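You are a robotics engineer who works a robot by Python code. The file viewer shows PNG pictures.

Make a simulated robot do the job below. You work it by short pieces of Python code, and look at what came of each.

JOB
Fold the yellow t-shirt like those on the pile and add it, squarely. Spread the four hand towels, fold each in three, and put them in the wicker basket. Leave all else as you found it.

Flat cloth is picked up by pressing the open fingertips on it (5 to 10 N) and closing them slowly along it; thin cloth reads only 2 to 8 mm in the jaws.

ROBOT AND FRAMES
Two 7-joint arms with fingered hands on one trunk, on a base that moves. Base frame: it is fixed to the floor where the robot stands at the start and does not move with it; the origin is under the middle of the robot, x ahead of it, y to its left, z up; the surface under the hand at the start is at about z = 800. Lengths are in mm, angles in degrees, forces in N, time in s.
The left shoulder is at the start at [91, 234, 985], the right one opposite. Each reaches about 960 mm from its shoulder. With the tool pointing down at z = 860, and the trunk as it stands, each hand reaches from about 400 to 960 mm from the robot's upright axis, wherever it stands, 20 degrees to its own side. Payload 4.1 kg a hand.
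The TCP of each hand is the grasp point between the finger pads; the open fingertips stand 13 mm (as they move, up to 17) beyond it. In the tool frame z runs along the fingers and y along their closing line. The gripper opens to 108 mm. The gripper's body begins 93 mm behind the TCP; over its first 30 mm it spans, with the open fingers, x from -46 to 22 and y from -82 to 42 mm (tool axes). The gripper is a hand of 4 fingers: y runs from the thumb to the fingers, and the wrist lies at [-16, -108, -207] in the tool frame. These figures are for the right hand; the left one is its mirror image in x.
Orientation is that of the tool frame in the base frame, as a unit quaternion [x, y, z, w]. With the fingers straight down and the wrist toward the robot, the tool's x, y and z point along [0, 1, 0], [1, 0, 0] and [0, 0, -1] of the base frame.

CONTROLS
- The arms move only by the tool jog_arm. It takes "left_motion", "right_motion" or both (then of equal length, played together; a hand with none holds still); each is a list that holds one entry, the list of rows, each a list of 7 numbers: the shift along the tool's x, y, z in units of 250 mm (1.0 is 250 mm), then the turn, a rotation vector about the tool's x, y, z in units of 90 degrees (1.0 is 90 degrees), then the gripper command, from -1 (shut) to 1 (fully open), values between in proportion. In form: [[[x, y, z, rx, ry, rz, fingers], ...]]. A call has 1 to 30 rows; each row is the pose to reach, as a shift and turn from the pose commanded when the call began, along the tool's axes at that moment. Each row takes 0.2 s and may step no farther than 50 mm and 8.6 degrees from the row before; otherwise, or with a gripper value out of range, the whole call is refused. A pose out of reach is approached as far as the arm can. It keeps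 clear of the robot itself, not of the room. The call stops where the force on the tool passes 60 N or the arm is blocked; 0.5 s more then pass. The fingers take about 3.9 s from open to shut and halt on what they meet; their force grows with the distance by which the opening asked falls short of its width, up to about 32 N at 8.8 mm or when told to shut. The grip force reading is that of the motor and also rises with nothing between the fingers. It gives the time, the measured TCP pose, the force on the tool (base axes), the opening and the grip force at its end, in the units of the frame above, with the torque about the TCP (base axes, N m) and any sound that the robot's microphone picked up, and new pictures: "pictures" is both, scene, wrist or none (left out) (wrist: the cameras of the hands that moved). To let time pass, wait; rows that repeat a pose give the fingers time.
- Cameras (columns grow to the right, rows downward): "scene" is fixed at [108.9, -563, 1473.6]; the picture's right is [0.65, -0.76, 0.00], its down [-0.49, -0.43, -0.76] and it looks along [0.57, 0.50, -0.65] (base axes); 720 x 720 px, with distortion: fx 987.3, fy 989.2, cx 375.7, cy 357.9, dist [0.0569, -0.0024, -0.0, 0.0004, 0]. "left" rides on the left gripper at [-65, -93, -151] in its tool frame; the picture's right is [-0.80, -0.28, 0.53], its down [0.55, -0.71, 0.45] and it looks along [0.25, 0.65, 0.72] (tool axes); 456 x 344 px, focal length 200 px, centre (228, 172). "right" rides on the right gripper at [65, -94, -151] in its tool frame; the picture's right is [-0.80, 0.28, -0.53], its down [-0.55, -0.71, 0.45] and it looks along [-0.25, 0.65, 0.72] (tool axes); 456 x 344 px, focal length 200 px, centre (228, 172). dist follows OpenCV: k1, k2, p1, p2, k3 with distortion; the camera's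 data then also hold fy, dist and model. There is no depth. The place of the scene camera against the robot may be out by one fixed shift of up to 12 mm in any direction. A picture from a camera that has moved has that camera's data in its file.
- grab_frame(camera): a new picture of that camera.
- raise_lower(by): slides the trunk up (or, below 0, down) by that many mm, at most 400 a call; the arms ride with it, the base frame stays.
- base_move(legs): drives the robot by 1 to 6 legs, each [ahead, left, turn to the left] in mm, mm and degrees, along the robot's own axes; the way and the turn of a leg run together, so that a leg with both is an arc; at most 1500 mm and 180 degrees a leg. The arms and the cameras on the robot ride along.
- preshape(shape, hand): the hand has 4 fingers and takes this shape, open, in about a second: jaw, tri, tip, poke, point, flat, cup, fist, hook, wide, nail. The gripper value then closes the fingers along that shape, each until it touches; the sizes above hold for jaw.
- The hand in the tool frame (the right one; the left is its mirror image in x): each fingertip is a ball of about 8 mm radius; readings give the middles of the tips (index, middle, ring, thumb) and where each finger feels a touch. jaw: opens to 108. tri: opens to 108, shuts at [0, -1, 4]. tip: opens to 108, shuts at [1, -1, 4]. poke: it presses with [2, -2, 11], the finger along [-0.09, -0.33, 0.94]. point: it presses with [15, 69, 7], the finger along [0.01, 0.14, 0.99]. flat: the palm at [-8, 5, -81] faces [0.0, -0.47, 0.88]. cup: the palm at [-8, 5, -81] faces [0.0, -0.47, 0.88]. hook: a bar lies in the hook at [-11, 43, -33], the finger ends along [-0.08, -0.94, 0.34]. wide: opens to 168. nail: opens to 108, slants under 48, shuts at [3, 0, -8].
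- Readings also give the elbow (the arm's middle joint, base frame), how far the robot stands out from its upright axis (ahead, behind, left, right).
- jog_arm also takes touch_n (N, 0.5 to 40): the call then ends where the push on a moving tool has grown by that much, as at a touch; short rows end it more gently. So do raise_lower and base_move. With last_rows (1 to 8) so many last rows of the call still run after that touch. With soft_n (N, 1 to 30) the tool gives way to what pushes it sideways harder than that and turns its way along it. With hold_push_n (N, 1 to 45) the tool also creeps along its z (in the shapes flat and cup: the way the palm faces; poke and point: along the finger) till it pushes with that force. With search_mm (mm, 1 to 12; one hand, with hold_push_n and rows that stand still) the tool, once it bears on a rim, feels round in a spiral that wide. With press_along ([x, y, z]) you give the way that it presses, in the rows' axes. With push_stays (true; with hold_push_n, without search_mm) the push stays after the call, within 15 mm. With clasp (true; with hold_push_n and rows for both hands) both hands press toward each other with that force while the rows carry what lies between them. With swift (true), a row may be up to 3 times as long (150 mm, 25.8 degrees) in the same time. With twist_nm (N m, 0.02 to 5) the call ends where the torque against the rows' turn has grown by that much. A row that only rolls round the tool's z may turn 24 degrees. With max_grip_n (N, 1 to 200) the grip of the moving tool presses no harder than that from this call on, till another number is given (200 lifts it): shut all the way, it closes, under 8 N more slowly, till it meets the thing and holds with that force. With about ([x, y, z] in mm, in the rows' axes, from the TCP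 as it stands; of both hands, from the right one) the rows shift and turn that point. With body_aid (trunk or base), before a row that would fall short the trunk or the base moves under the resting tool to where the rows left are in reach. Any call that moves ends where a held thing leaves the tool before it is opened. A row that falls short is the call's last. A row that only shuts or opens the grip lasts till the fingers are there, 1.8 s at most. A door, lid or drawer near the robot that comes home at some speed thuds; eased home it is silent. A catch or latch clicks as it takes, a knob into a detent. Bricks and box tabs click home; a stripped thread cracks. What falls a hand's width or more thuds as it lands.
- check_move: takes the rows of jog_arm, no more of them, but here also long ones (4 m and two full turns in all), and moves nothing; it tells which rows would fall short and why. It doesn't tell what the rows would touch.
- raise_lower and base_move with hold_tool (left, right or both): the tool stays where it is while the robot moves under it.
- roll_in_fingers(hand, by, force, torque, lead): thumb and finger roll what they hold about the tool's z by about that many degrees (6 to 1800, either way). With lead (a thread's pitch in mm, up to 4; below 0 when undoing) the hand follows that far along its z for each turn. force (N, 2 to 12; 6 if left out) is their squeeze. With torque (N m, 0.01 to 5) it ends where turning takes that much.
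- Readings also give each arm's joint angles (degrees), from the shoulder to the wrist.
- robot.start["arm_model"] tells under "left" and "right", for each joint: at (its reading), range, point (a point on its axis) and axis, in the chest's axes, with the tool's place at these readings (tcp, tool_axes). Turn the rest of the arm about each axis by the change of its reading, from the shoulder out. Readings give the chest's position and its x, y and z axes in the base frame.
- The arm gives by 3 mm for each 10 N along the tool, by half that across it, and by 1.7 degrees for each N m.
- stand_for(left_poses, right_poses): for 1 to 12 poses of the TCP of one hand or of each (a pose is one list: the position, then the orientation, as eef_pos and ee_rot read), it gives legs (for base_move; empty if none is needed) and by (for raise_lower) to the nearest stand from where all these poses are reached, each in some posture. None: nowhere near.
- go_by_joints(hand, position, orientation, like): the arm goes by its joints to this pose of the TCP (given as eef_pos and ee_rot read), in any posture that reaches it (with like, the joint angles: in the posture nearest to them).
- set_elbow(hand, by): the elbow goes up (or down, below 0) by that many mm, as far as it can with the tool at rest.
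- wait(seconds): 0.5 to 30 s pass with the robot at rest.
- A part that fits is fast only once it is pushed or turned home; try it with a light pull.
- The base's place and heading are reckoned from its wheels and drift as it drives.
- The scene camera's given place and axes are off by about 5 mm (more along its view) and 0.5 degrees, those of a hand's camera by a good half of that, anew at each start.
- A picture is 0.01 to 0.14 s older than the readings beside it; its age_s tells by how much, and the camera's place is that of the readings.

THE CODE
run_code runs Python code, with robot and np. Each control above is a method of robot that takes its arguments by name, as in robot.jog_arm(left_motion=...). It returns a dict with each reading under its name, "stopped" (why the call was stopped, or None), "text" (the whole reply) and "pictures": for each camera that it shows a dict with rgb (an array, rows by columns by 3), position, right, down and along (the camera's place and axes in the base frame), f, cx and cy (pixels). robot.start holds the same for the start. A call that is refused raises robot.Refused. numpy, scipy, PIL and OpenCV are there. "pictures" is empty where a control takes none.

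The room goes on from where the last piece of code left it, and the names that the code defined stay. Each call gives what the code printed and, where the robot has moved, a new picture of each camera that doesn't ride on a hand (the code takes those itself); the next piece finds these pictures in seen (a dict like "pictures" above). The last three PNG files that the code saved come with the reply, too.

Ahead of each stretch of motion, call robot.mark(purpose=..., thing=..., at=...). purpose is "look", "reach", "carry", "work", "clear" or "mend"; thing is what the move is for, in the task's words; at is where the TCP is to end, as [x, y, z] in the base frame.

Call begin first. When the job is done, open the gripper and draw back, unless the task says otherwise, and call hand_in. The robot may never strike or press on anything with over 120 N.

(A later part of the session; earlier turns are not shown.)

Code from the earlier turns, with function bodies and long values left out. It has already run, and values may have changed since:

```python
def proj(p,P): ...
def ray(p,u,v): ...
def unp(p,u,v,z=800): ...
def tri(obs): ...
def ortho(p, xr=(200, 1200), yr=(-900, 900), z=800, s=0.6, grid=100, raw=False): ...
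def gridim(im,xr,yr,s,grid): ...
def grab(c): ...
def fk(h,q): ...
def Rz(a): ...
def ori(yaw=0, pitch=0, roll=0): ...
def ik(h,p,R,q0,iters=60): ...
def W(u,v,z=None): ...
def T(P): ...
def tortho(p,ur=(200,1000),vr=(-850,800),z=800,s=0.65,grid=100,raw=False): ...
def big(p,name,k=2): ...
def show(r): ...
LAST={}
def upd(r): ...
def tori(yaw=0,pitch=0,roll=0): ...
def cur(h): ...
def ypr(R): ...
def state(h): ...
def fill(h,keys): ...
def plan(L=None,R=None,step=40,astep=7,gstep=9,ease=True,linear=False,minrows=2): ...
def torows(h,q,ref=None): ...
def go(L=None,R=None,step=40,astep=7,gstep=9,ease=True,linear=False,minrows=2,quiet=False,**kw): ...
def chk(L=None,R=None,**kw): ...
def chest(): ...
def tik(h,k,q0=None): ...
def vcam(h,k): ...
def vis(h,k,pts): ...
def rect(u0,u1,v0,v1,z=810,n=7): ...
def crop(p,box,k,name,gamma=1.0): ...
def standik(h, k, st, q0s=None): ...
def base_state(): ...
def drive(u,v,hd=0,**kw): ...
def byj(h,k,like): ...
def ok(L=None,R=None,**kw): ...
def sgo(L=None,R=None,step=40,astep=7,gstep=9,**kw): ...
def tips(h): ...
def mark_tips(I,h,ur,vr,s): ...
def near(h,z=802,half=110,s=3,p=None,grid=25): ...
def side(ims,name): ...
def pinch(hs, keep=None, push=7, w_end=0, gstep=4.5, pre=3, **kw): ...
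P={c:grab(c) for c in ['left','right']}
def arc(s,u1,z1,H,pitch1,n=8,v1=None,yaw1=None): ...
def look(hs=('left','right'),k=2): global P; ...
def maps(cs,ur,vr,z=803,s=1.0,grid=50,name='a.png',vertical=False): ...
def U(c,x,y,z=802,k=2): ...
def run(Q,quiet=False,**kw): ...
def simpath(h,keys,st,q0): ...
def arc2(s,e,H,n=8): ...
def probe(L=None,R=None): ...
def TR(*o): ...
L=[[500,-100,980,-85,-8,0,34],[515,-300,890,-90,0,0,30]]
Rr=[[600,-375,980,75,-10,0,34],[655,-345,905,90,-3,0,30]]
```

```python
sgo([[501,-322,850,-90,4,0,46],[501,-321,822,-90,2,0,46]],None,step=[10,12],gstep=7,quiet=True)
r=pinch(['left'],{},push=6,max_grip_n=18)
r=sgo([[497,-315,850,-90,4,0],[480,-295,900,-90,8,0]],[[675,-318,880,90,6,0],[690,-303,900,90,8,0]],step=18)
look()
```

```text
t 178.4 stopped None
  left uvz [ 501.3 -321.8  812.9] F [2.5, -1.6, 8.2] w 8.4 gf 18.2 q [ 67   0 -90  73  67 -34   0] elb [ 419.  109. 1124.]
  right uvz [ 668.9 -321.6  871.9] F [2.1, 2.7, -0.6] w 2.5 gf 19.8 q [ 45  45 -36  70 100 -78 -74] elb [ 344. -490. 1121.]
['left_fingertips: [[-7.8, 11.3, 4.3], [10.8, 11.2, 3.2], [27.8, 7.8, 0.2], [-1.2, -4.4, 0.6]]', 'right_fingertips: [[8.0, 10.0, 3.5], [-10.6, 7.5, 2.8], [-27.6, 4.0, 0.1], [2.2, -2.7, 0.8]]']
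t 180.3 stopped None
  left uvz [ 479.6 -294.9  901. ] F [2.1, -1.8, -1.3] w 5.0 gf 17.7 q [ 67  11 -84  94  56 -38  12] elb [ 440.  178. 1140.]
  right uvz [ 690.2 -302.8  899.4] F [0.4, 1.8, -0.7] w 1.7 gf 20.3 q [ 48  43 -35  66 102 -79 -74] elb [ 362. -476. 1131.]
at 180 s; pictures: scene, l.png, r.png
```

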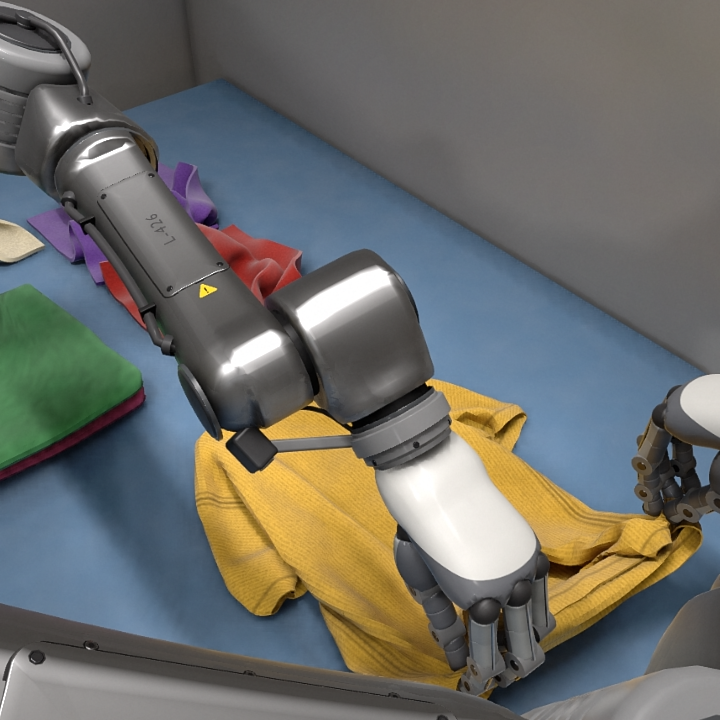

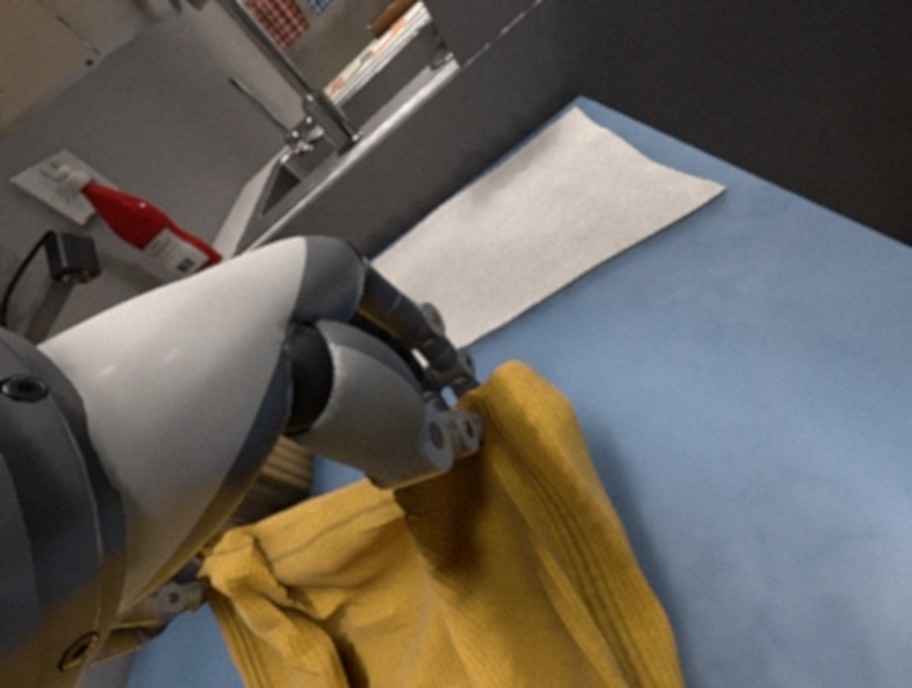

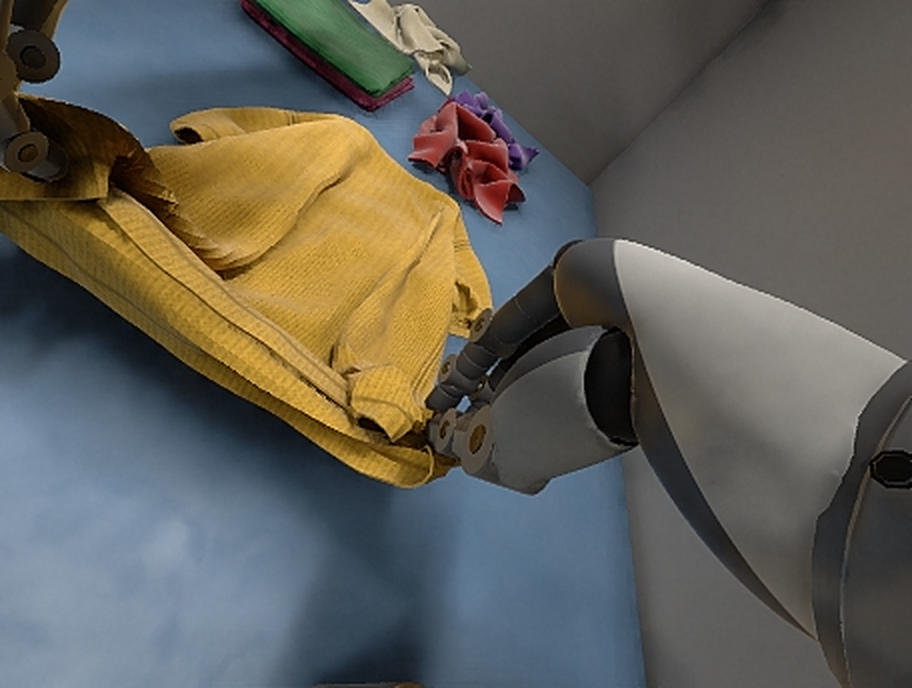

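```python
r=sgo([[452,-240,1000,-90,14,0]],[[706,-244,1000,90,14,0]],step=22)
look()
```

```text
t 183.3 stopped None
  left uvz [ 452.8 -239.   999.1] F [4.5, -1.1, -2.8] w 4.5 gf 17.5 q [ 68  24 -78 115  54 -41  19] elb [ 448.  259. 1168.]
  right uvz [ 705.4 -245.1 1000.4] F [-2.0, 3.0, -1.0] w 2.5 gf 19.5 q [ 53  43 -31  72 106 -81 -64] elb [ 380. -469. 1157.]
at 183 s; pictures: scene, l.png, r.png
```

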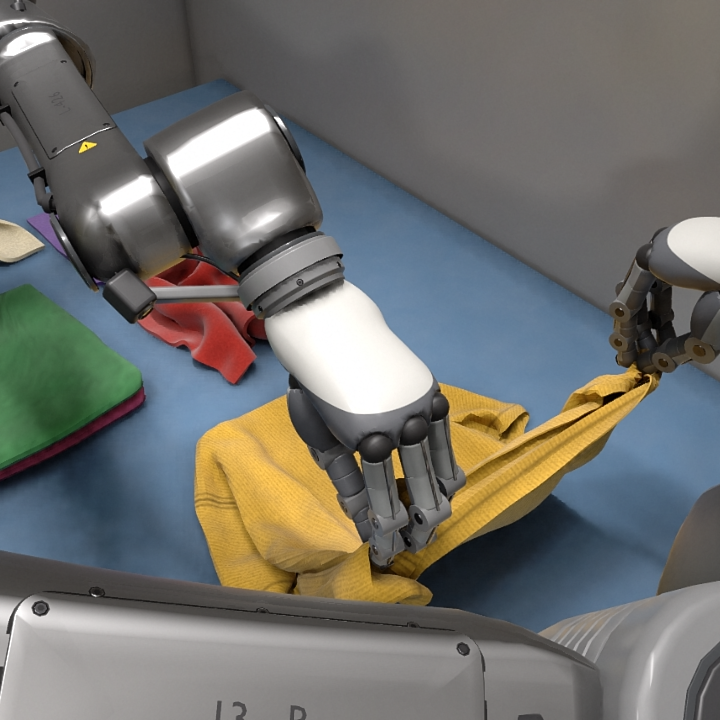

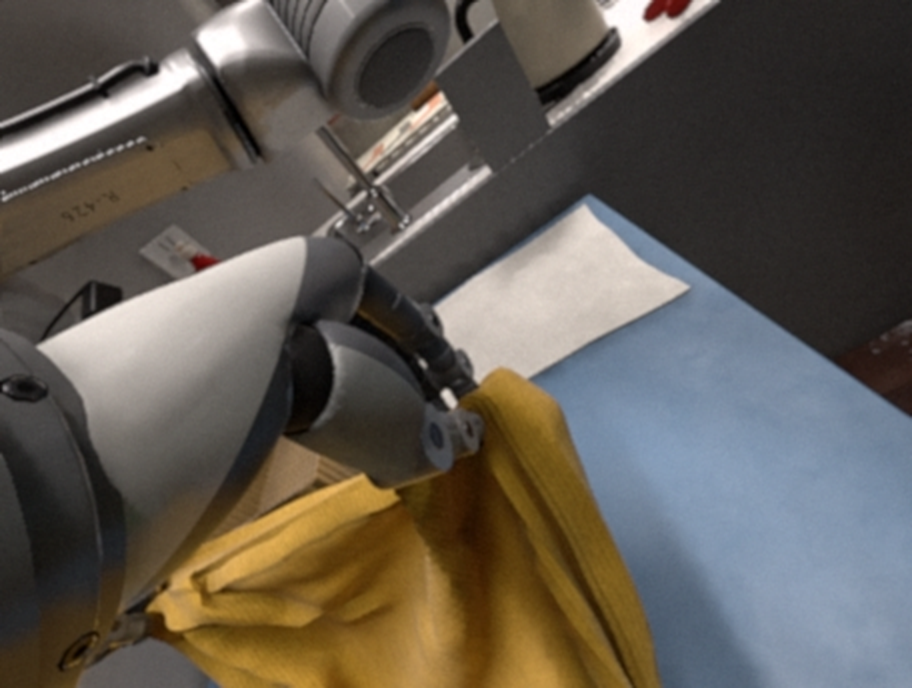

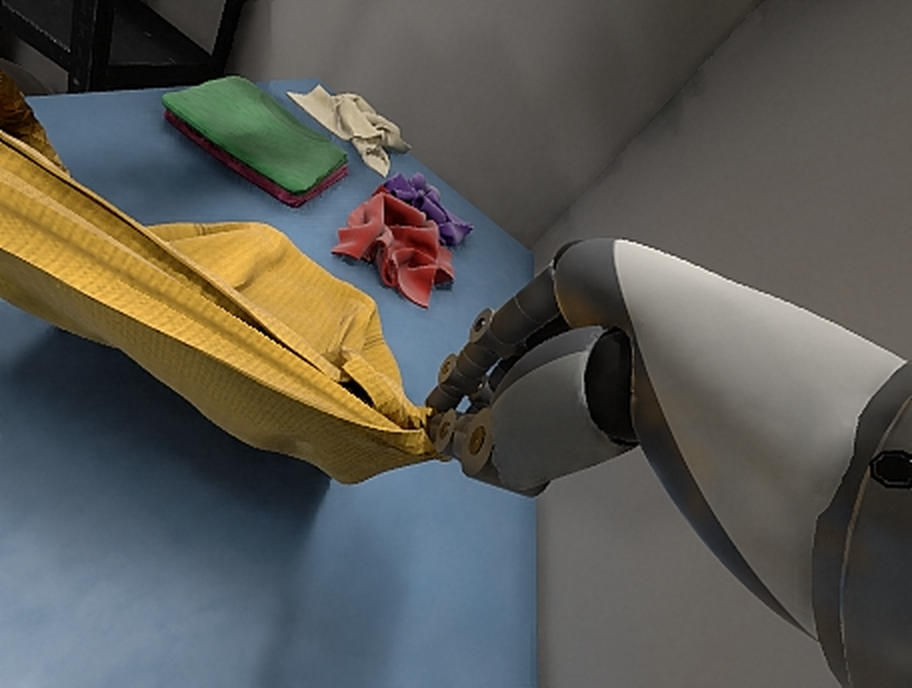

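```python
r=sgo([[470,-310,868,-90,6,0]],[[722,-312,868,90,6,0]],step=25)
r=sgo([[425,-310,866,-90,6,0]],None,step=8,max_grip_n=6)
print(LAST['left_fingertips'])
look()
```

```text
t 185.8 stopped None
  left uvz [ 470.4 -310.8  868.8] F [3.9, 0.0, -0.1] w 4.5 gf 18.6 q [ 66   7 -86  89  56 -38  12] elb [ 429.  154. 1125.]
  right uvz [ 722.6 -311.7  867.3] F [-2.8, 2.5, -0.4] w 2.2 gf 20.3 q [ 54  36 -36  47  99 -82 -84] elb [ 398. -424. 1139.]
t 187.7 stopped None
  left uvz [ 424.  -309.6  865.4] F [3.3, -0.9, -1.3] w 4.2 gf 5.8 q [ 62   7 -86  95  46 -42  19] elb [ 417.  162. 1099.]
  right uvz [ 723.1 -311.8  867.4] F [0.3, 0.6, -0.6] w 2.2 gf 19.7 q [ 54  36 -36  47  98 -81 -84] elb [ 399. -425. 1139.]
[[-9.2, 9.4, 3.8], [9.8, 9.0, 3.8], [28.4, 6.2, -0.2], [-2.0, -5.7, 2.6]]
at 188 s; pictures: scene, l.png, r.png
```

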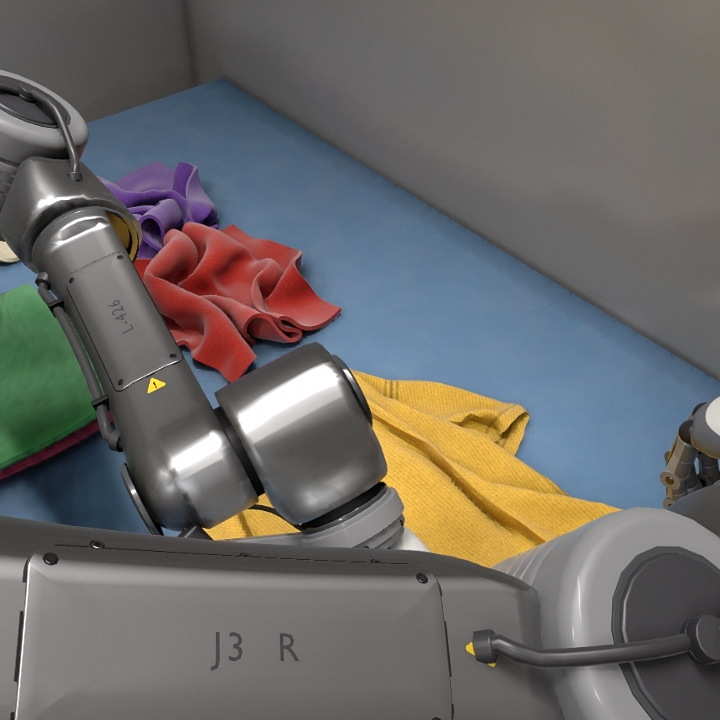

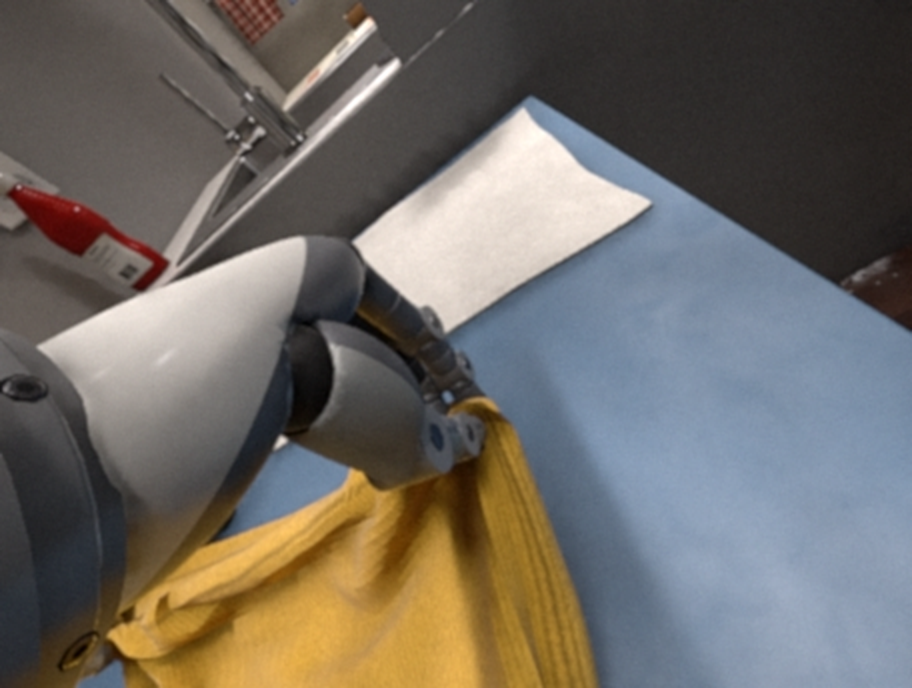

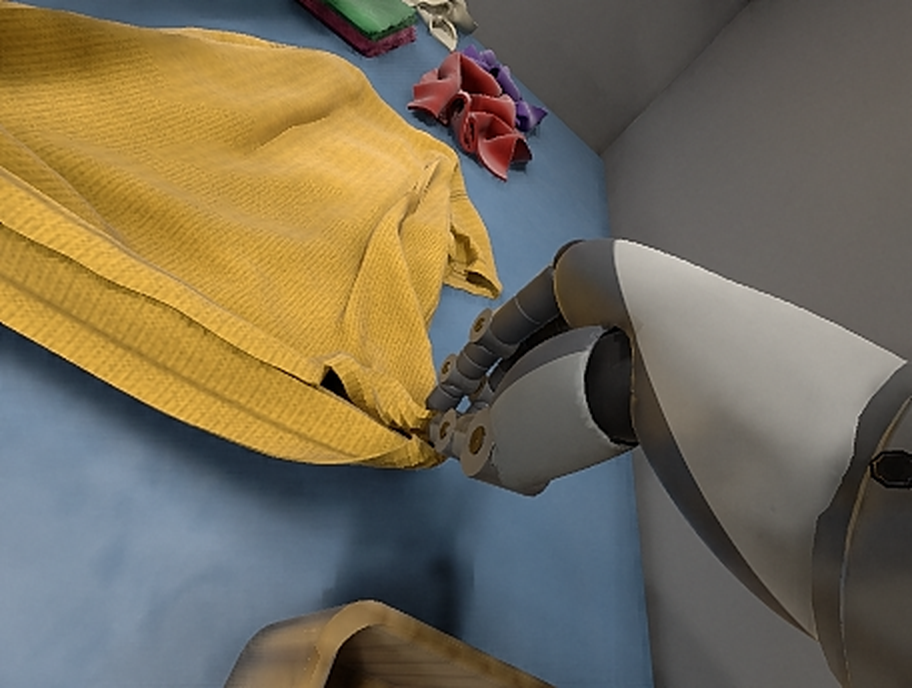

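```python
L=[[405,-290,905,-90,8,0],[398,-170,1060,-90,18,0],[398,-30,1220,-90,28,0],[398,70,1350,-90,33,0]]
Rr=[[735,-292,905,86,8,0],[740,-170,1060,76,18,0],[740,-30,1220,68,28,0],[740,70,1350,65,33,0]]
r=sgo(L,Rr,step=[15,30,30,30],max_grip_n=16)
look()
```

```text
t 193.8 stopped None
  left uvz [ 398.2   72.5 1350.1] F [5.5, -1.5, -3.7] w 0.3 gf 15.7 q [ 130   94 -123  133    8   36   91] elb [ 190.  532. 1484.]
  right uvz [ 740.3   72.  1351. ] F [-2.0, 1.2, 0.6] w 0.0 gf 15.5 q [ 80  29 -35  86  78 -56   1] elb [ 467. -331. 1282.]
at 194 s; pictures: scene, l.png, r.png
```

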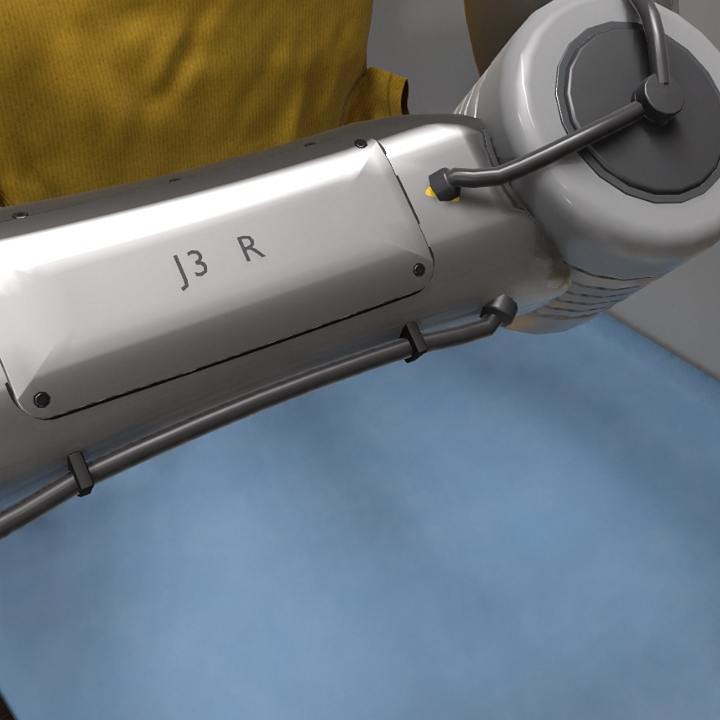

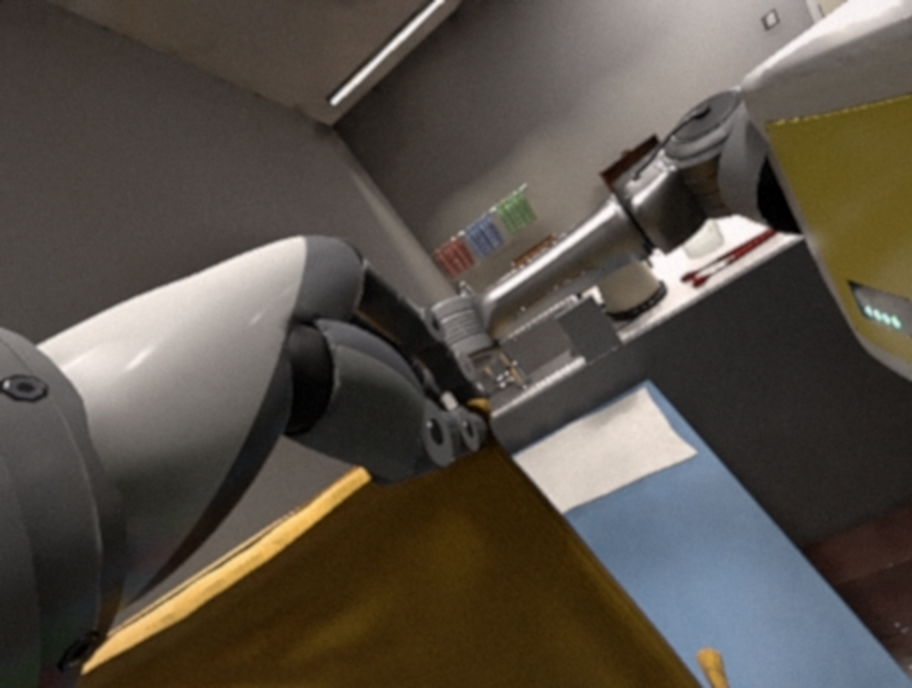

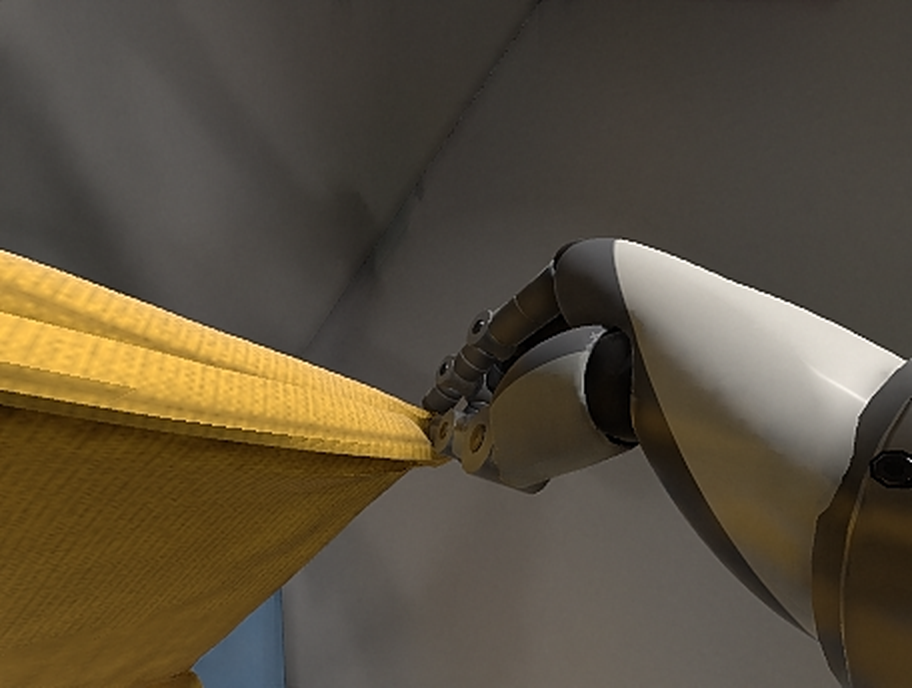

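```python
L=[[400,125,1335,-90,33,0],[402,122,1290,-90,32,0],[402,-30,1135,-90,24,0],[402,-190,975,-90,10,0],[402,-290,885,-90,0,0],[402,-328,838,-90,-8,0]]
Rr=[[740,125,1335,65,33,0],[740,122,1290,65,32,0],[740,-30,1135,62,24,0],[740,-190,975,48,14,0],[740,-290,885,32,6,0],[740,-326,838,24,3,0]]
r=sgo(L,Rr,step=[20,20,28,28,25,18])
look()
```

```text
t 204.4 stopped None
  left uvz [ 403.5 -327.6  837.8] F [3.1, -1.2, 0.7] w 0.3 gf 16.1 q [ 101   -9 -124   85   53  -13   62] elb [ 419.    3. 1295.]
  right uvz [ 739.4 -324.9  838.5] F [-0.3, 2.0, 0.1] w 0.0 gf 16.4 q [ 37  44 -44  82  48 -46  13] elb [ 309. -490. 1076.]
at 204 s; pictures: scene, l.png, r.png
```

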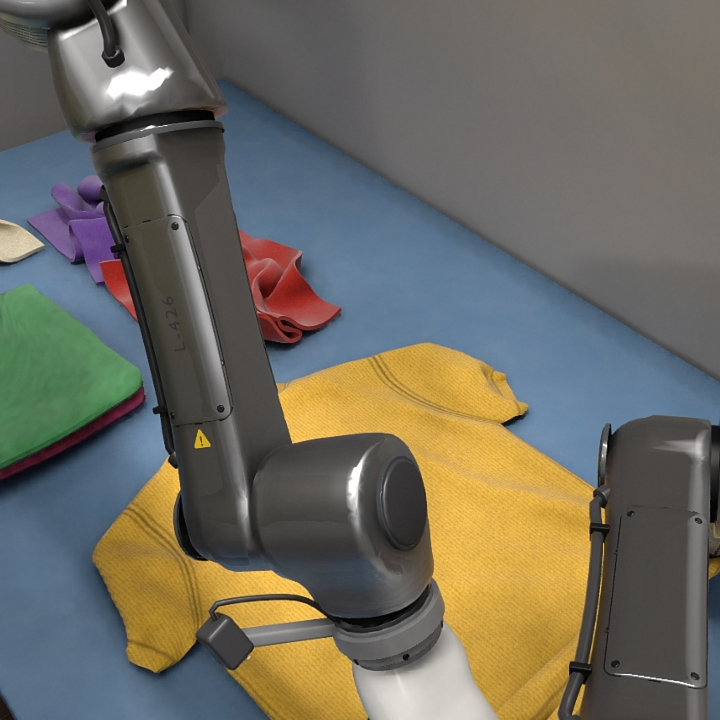

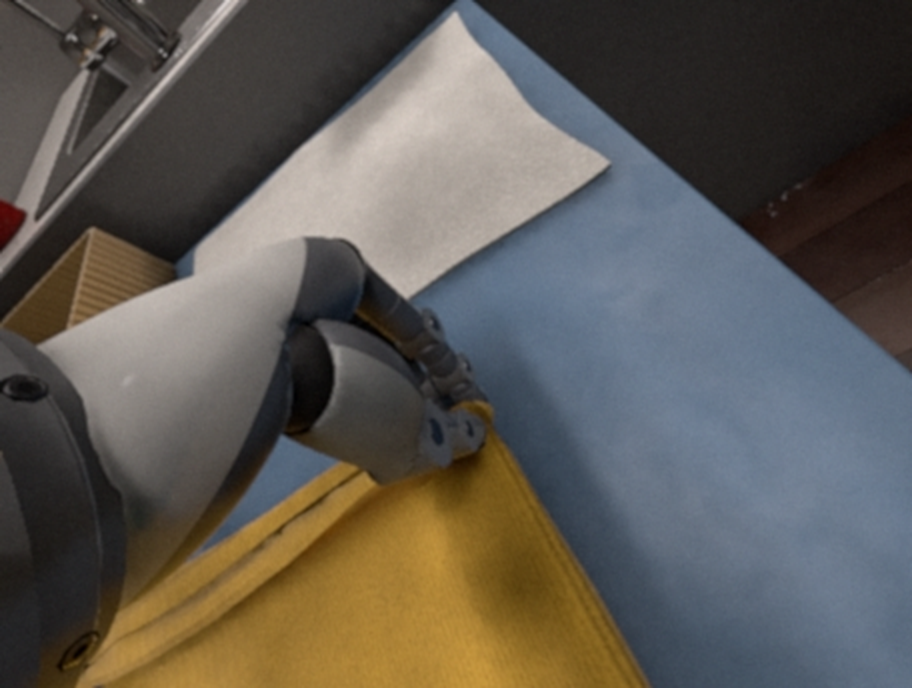

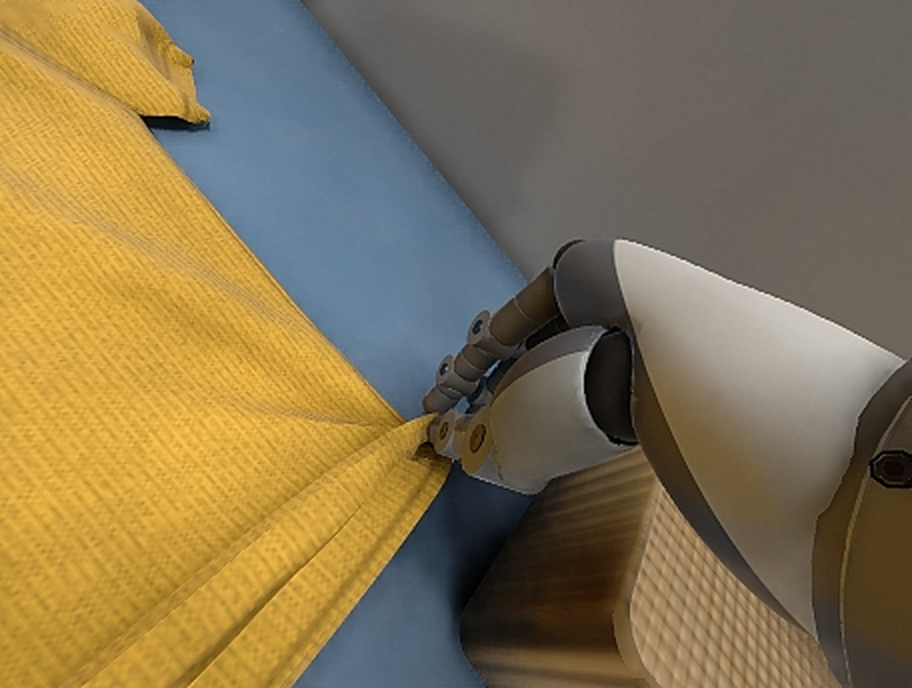

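```python
L=[[402,-332,828,-90,-6,0,12],[402,-340,830,-90,-3,0,38],[410,-335,885,-88,0,0,38],[440,-270,950,-80,0,0,38]]
Rr=[[739,-328,828,24,3,0,12],[738,-328,830,22,2,0,36],[728,-325,885,18,0,0,36],[600,-380,1010,15,-5,0,36]]
robot.mark(purpose='clear',thing='yellow t-shirt',at=list(W(*L[-1][:3])))
r=sgo(L,Rr,step=[10,10,25,40],gstep=7)
k=[470,130,1020,-55,-10,0]
q,e,el,wr=tik('left',k,[45,55,-50,135,60,-80,15]); print(q.round(),e,el.round())
cp,cR=chest(); q0=np.array(LAST['left_joint angles'])
for s in np.linspace(0,1,6):
    X,_,pts,_=fk('left',q0+(q-q0)*s); print(T(cR@X+cp).round(),T(cR@pts[3]+cp).round())
```

```text
t 207.8 stopped None
  left uvz [ 439.  -269.9  950.3] F [1.6, -1.3, -0.5] w 35.0 gf 0.0 q [  90   14 -102  107   45  -36   57] elb [ 473.  159. 1281.]
  right uvz [ 600.8 -381.1 1010.4] F [1.4, 1.5, 0.7] w 35.6 gf 0.1 q [ 29  66 -30 120  56 -72  35] elb [ 228. -598. 1164.]
[ 41.  59. -44. 141.  64. -80.  26.] 0.16668378263575936 [ 302.  498. 1158.]
[ 437. -269.  953.] [ 474.  158. 1281.]
[ 456. -224.  982.] [ 471.  233. 1240.]
[ 478. -156. 1002.] [ 450.  307. 1202.]
[ 493.  -70. 1012.] [ 412.  378. 1173.]
[ 491.   29. 1016.] [ 361.  443. 1157.]
[ 470.  130. 1020.] [ 302.  498. 1158.]
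at 208 s; pictures: scene
```

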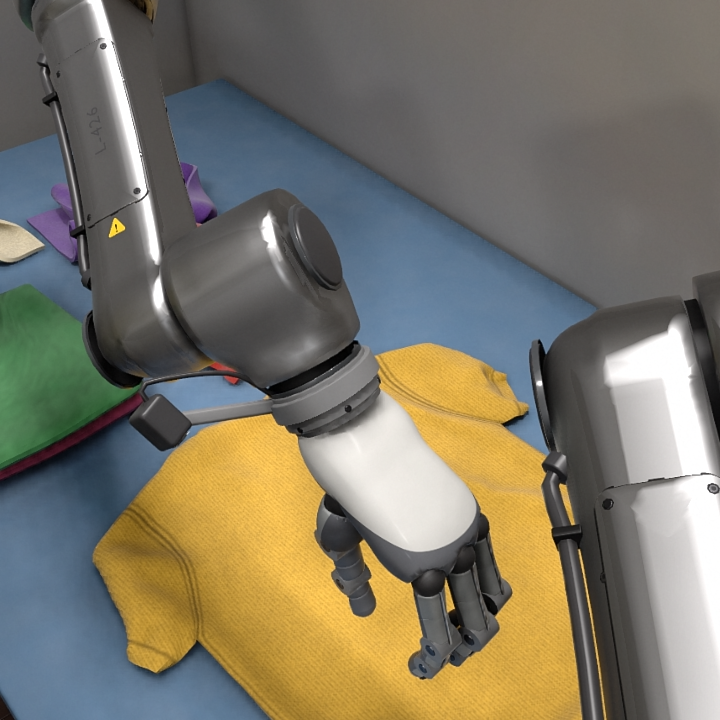

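```python
robot.mark(purpose='reach',thing='yellow t-shirt, collar end',at=list(W(*k[:3])))
byj('left',k,q)
look()
maps(['scene','left','right'],(280,880),(-420,170),z=803,s=1.0,vertical=True)
```

```text
t 210.0 stopped None
  left uvz [ 470.5  130.7 1020.3] F [1.8, -2.0, -0.1] w 35.3 gf 0.1 q [ 41  60 -44 142  64 -79  26] elb [ 299.  501. 1161.]
  right uvz [ 600.9 -380.2 1009.9] F [1.0, 1.9, 0.8] w 35.6 gf 0.0 q [ 29  66 -30 120  56 -72  35] elb [ 228. -598. 1165.]
at 210 s; pictures: scene, l.png, r.png, a.png
```

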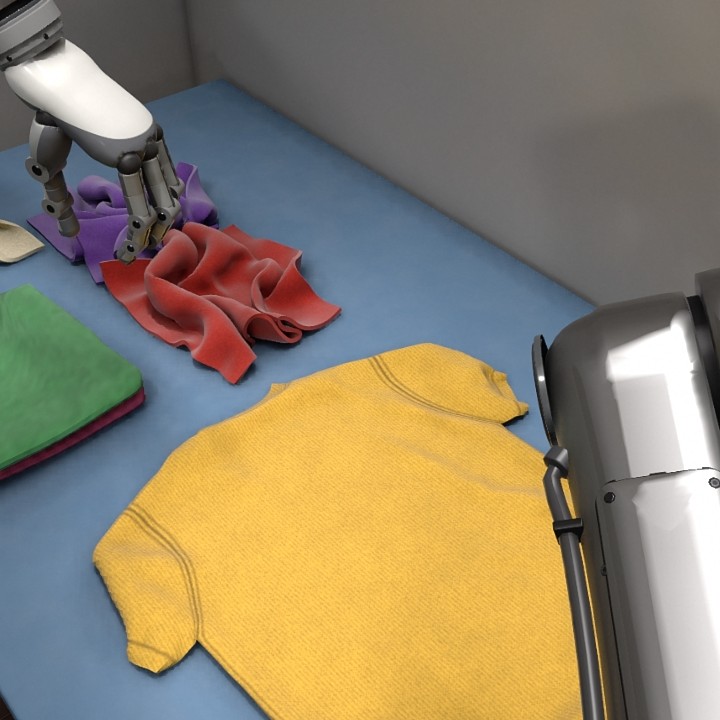

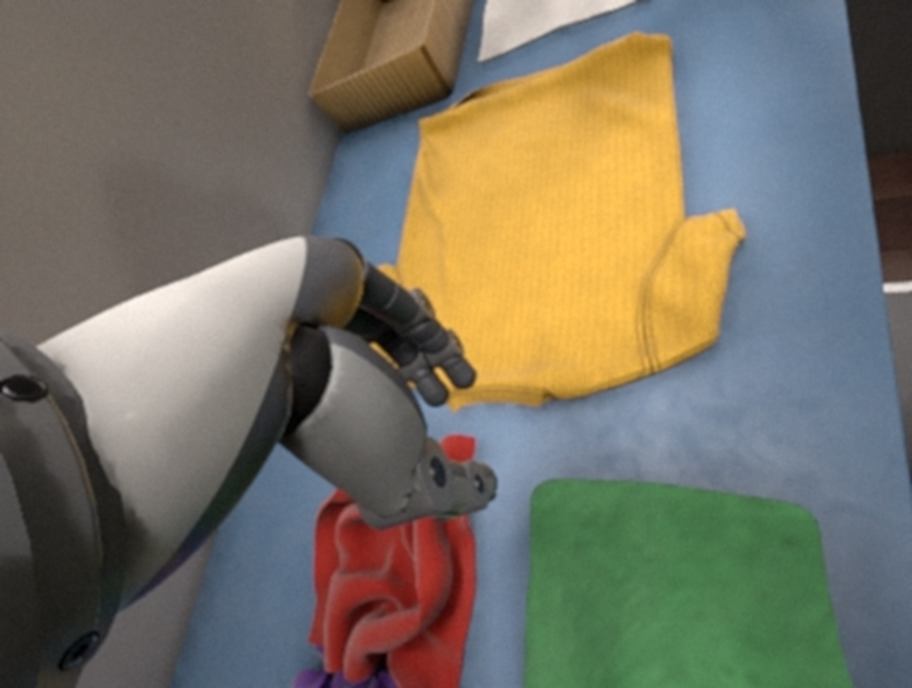

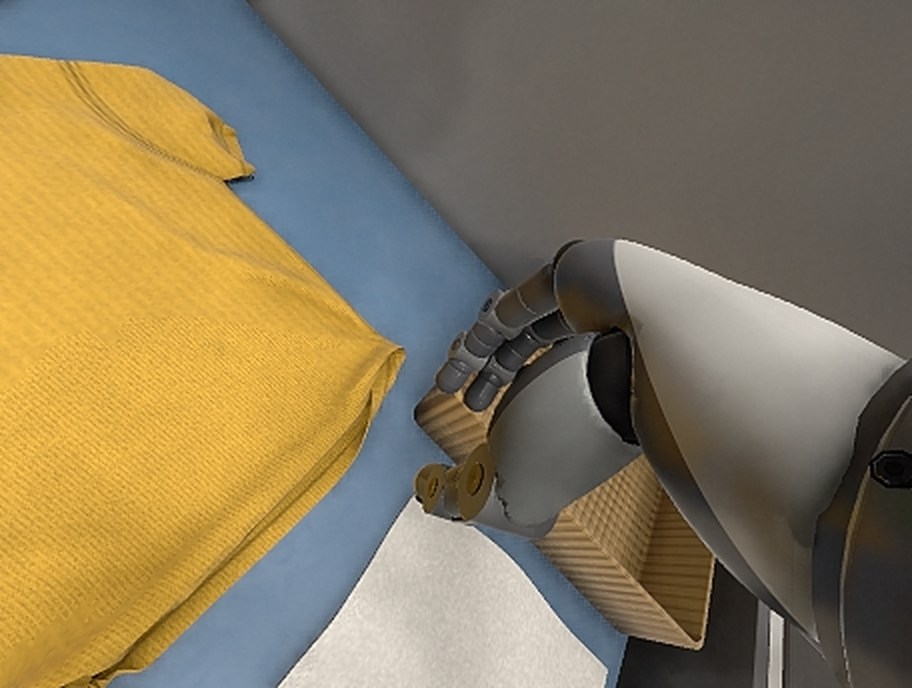

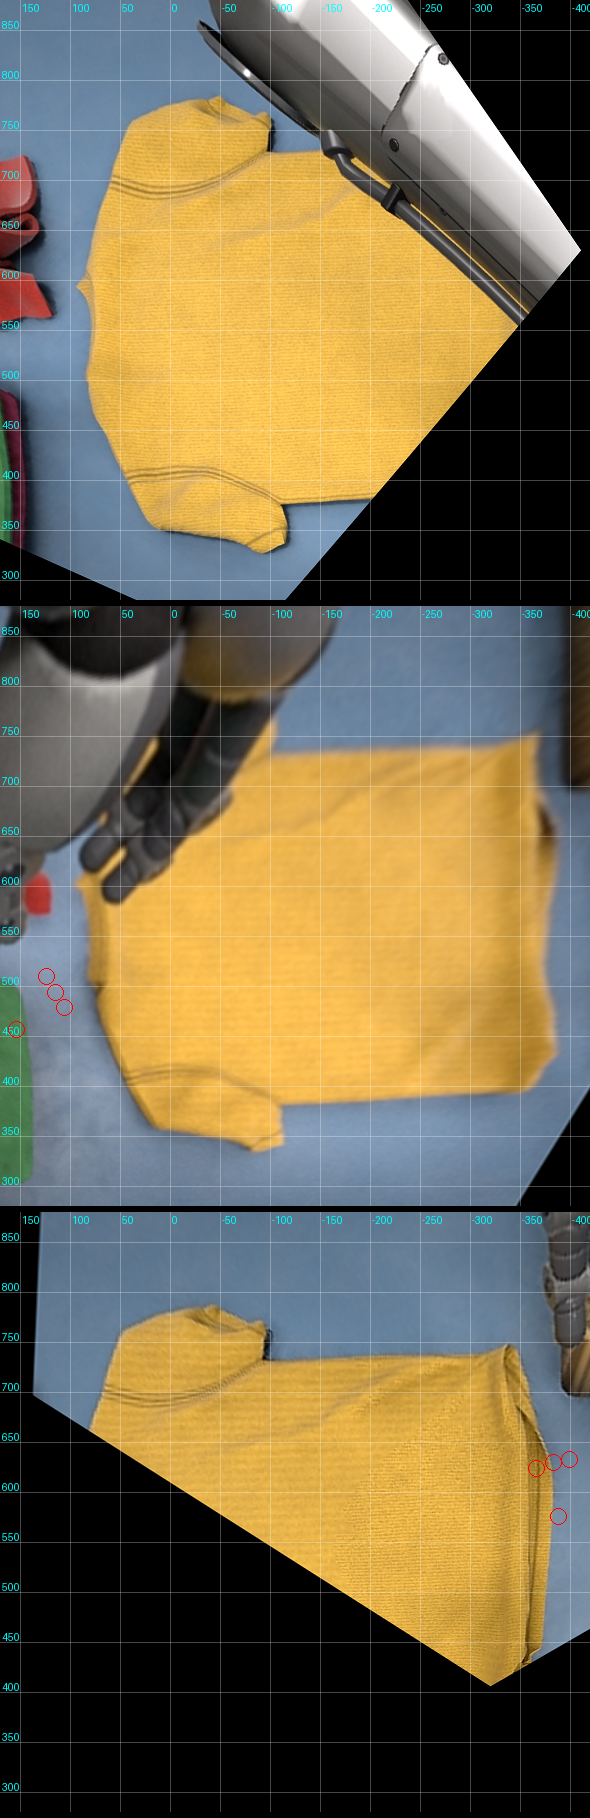

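```python
crop(P['scene'],(150,340,350,480),5,'a.png',0.9)
crop(P['right'],(20,150,220,344),5,'b.png',0.8)
crop(P['left'],(205,160,385,225),6,'c.png',0.7)
```

```text
at 210 s; pictures: a.png, b.png, c.png
```

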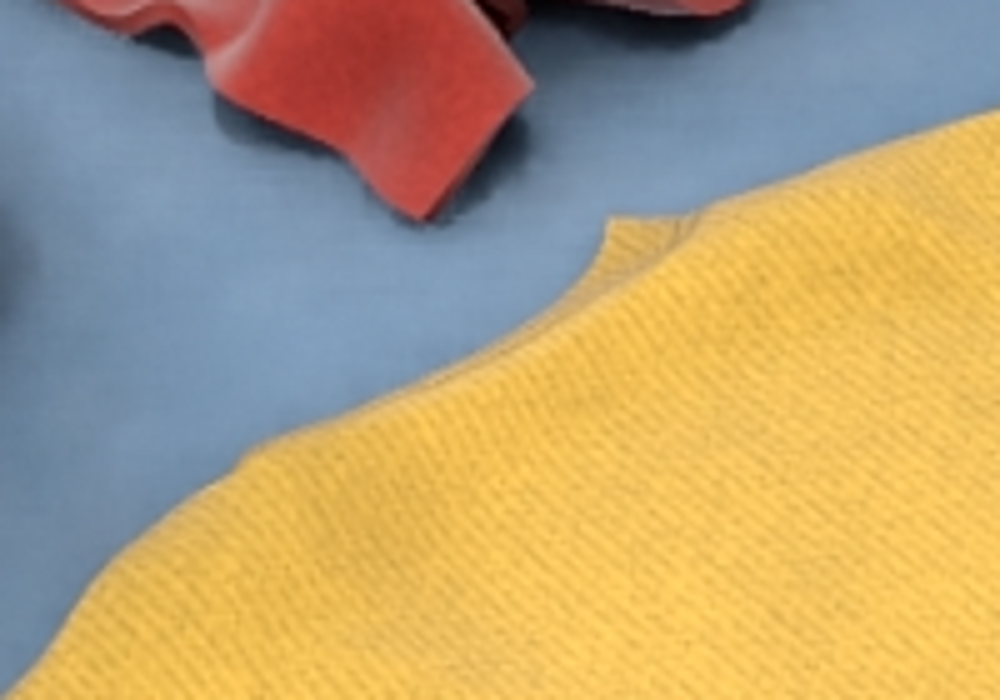

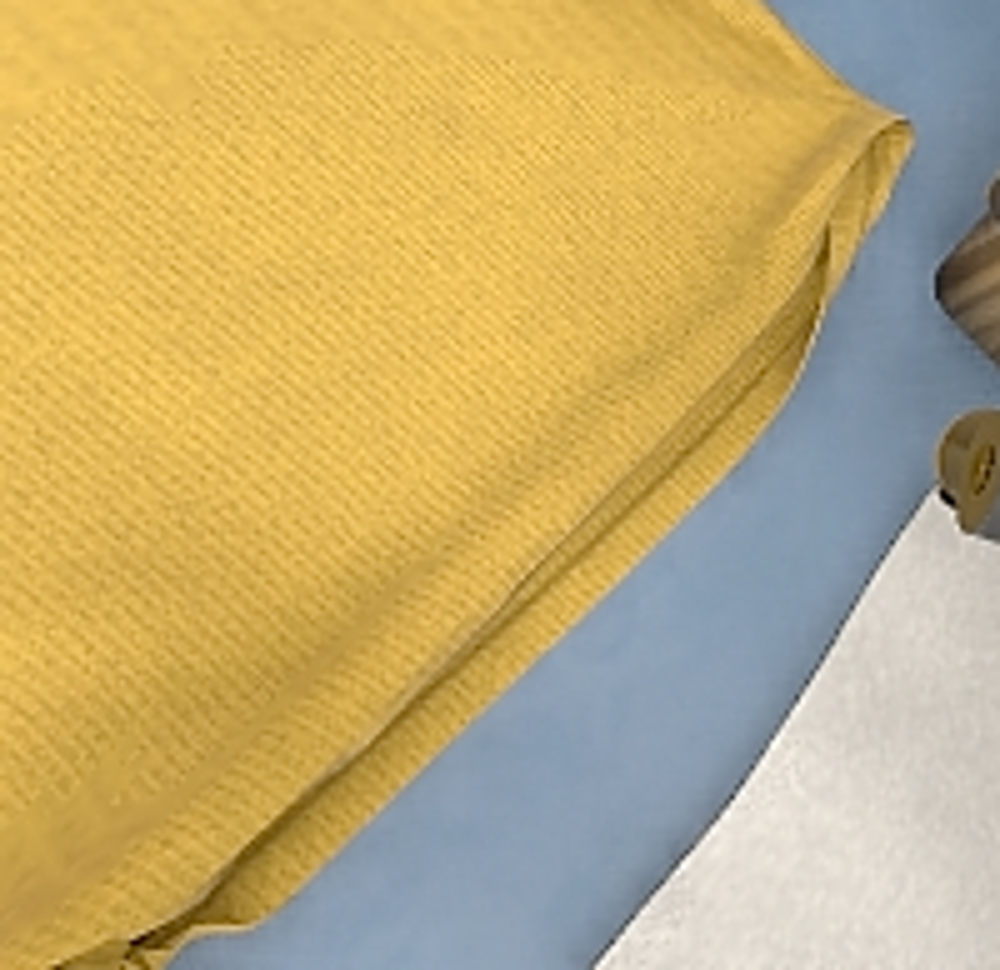

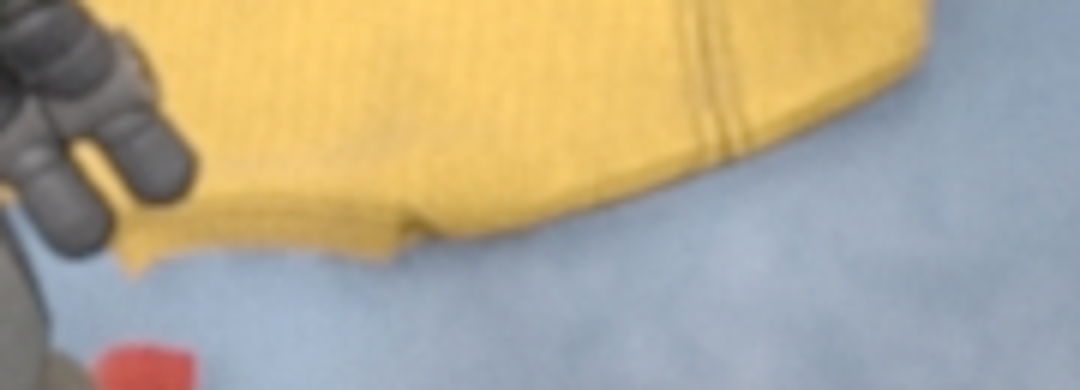

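```python
L=[[410,20,920,-15,-3,0,38],[379,-18,842,3,2,0,38]]; Rr=[[470,-335,930,5,0,0,38],[432,-318,848,3,2,0,38]]
robot.mark(purpose='reach',thing='yellow t-shirt, near sleeve and hem',at=list(W(379,-18,815)))
r=sgo(L,Rr)
look()
side([near('left',z=805),near('right',z=805)],'a.png')
```

```text
t 212.7 stopped None
  left uvz [377.5 -18.  842.7] F [0.3, -1.3, 1.1] w 35.3 gf 0.1 q [  10   15  -70  124  -25 -102   70] elb [148. 279. 914.]
  right uvz [ 430.9 -318.6  847.6] F [-0.4, 0.3, -0.1] w 37.8 gf 0.1 q [ -5  54 -39 134   3 -67  58] elb [  63. -565. 1043.]
at 213 s; pictures: scene, l.png, r.png, a.png
```

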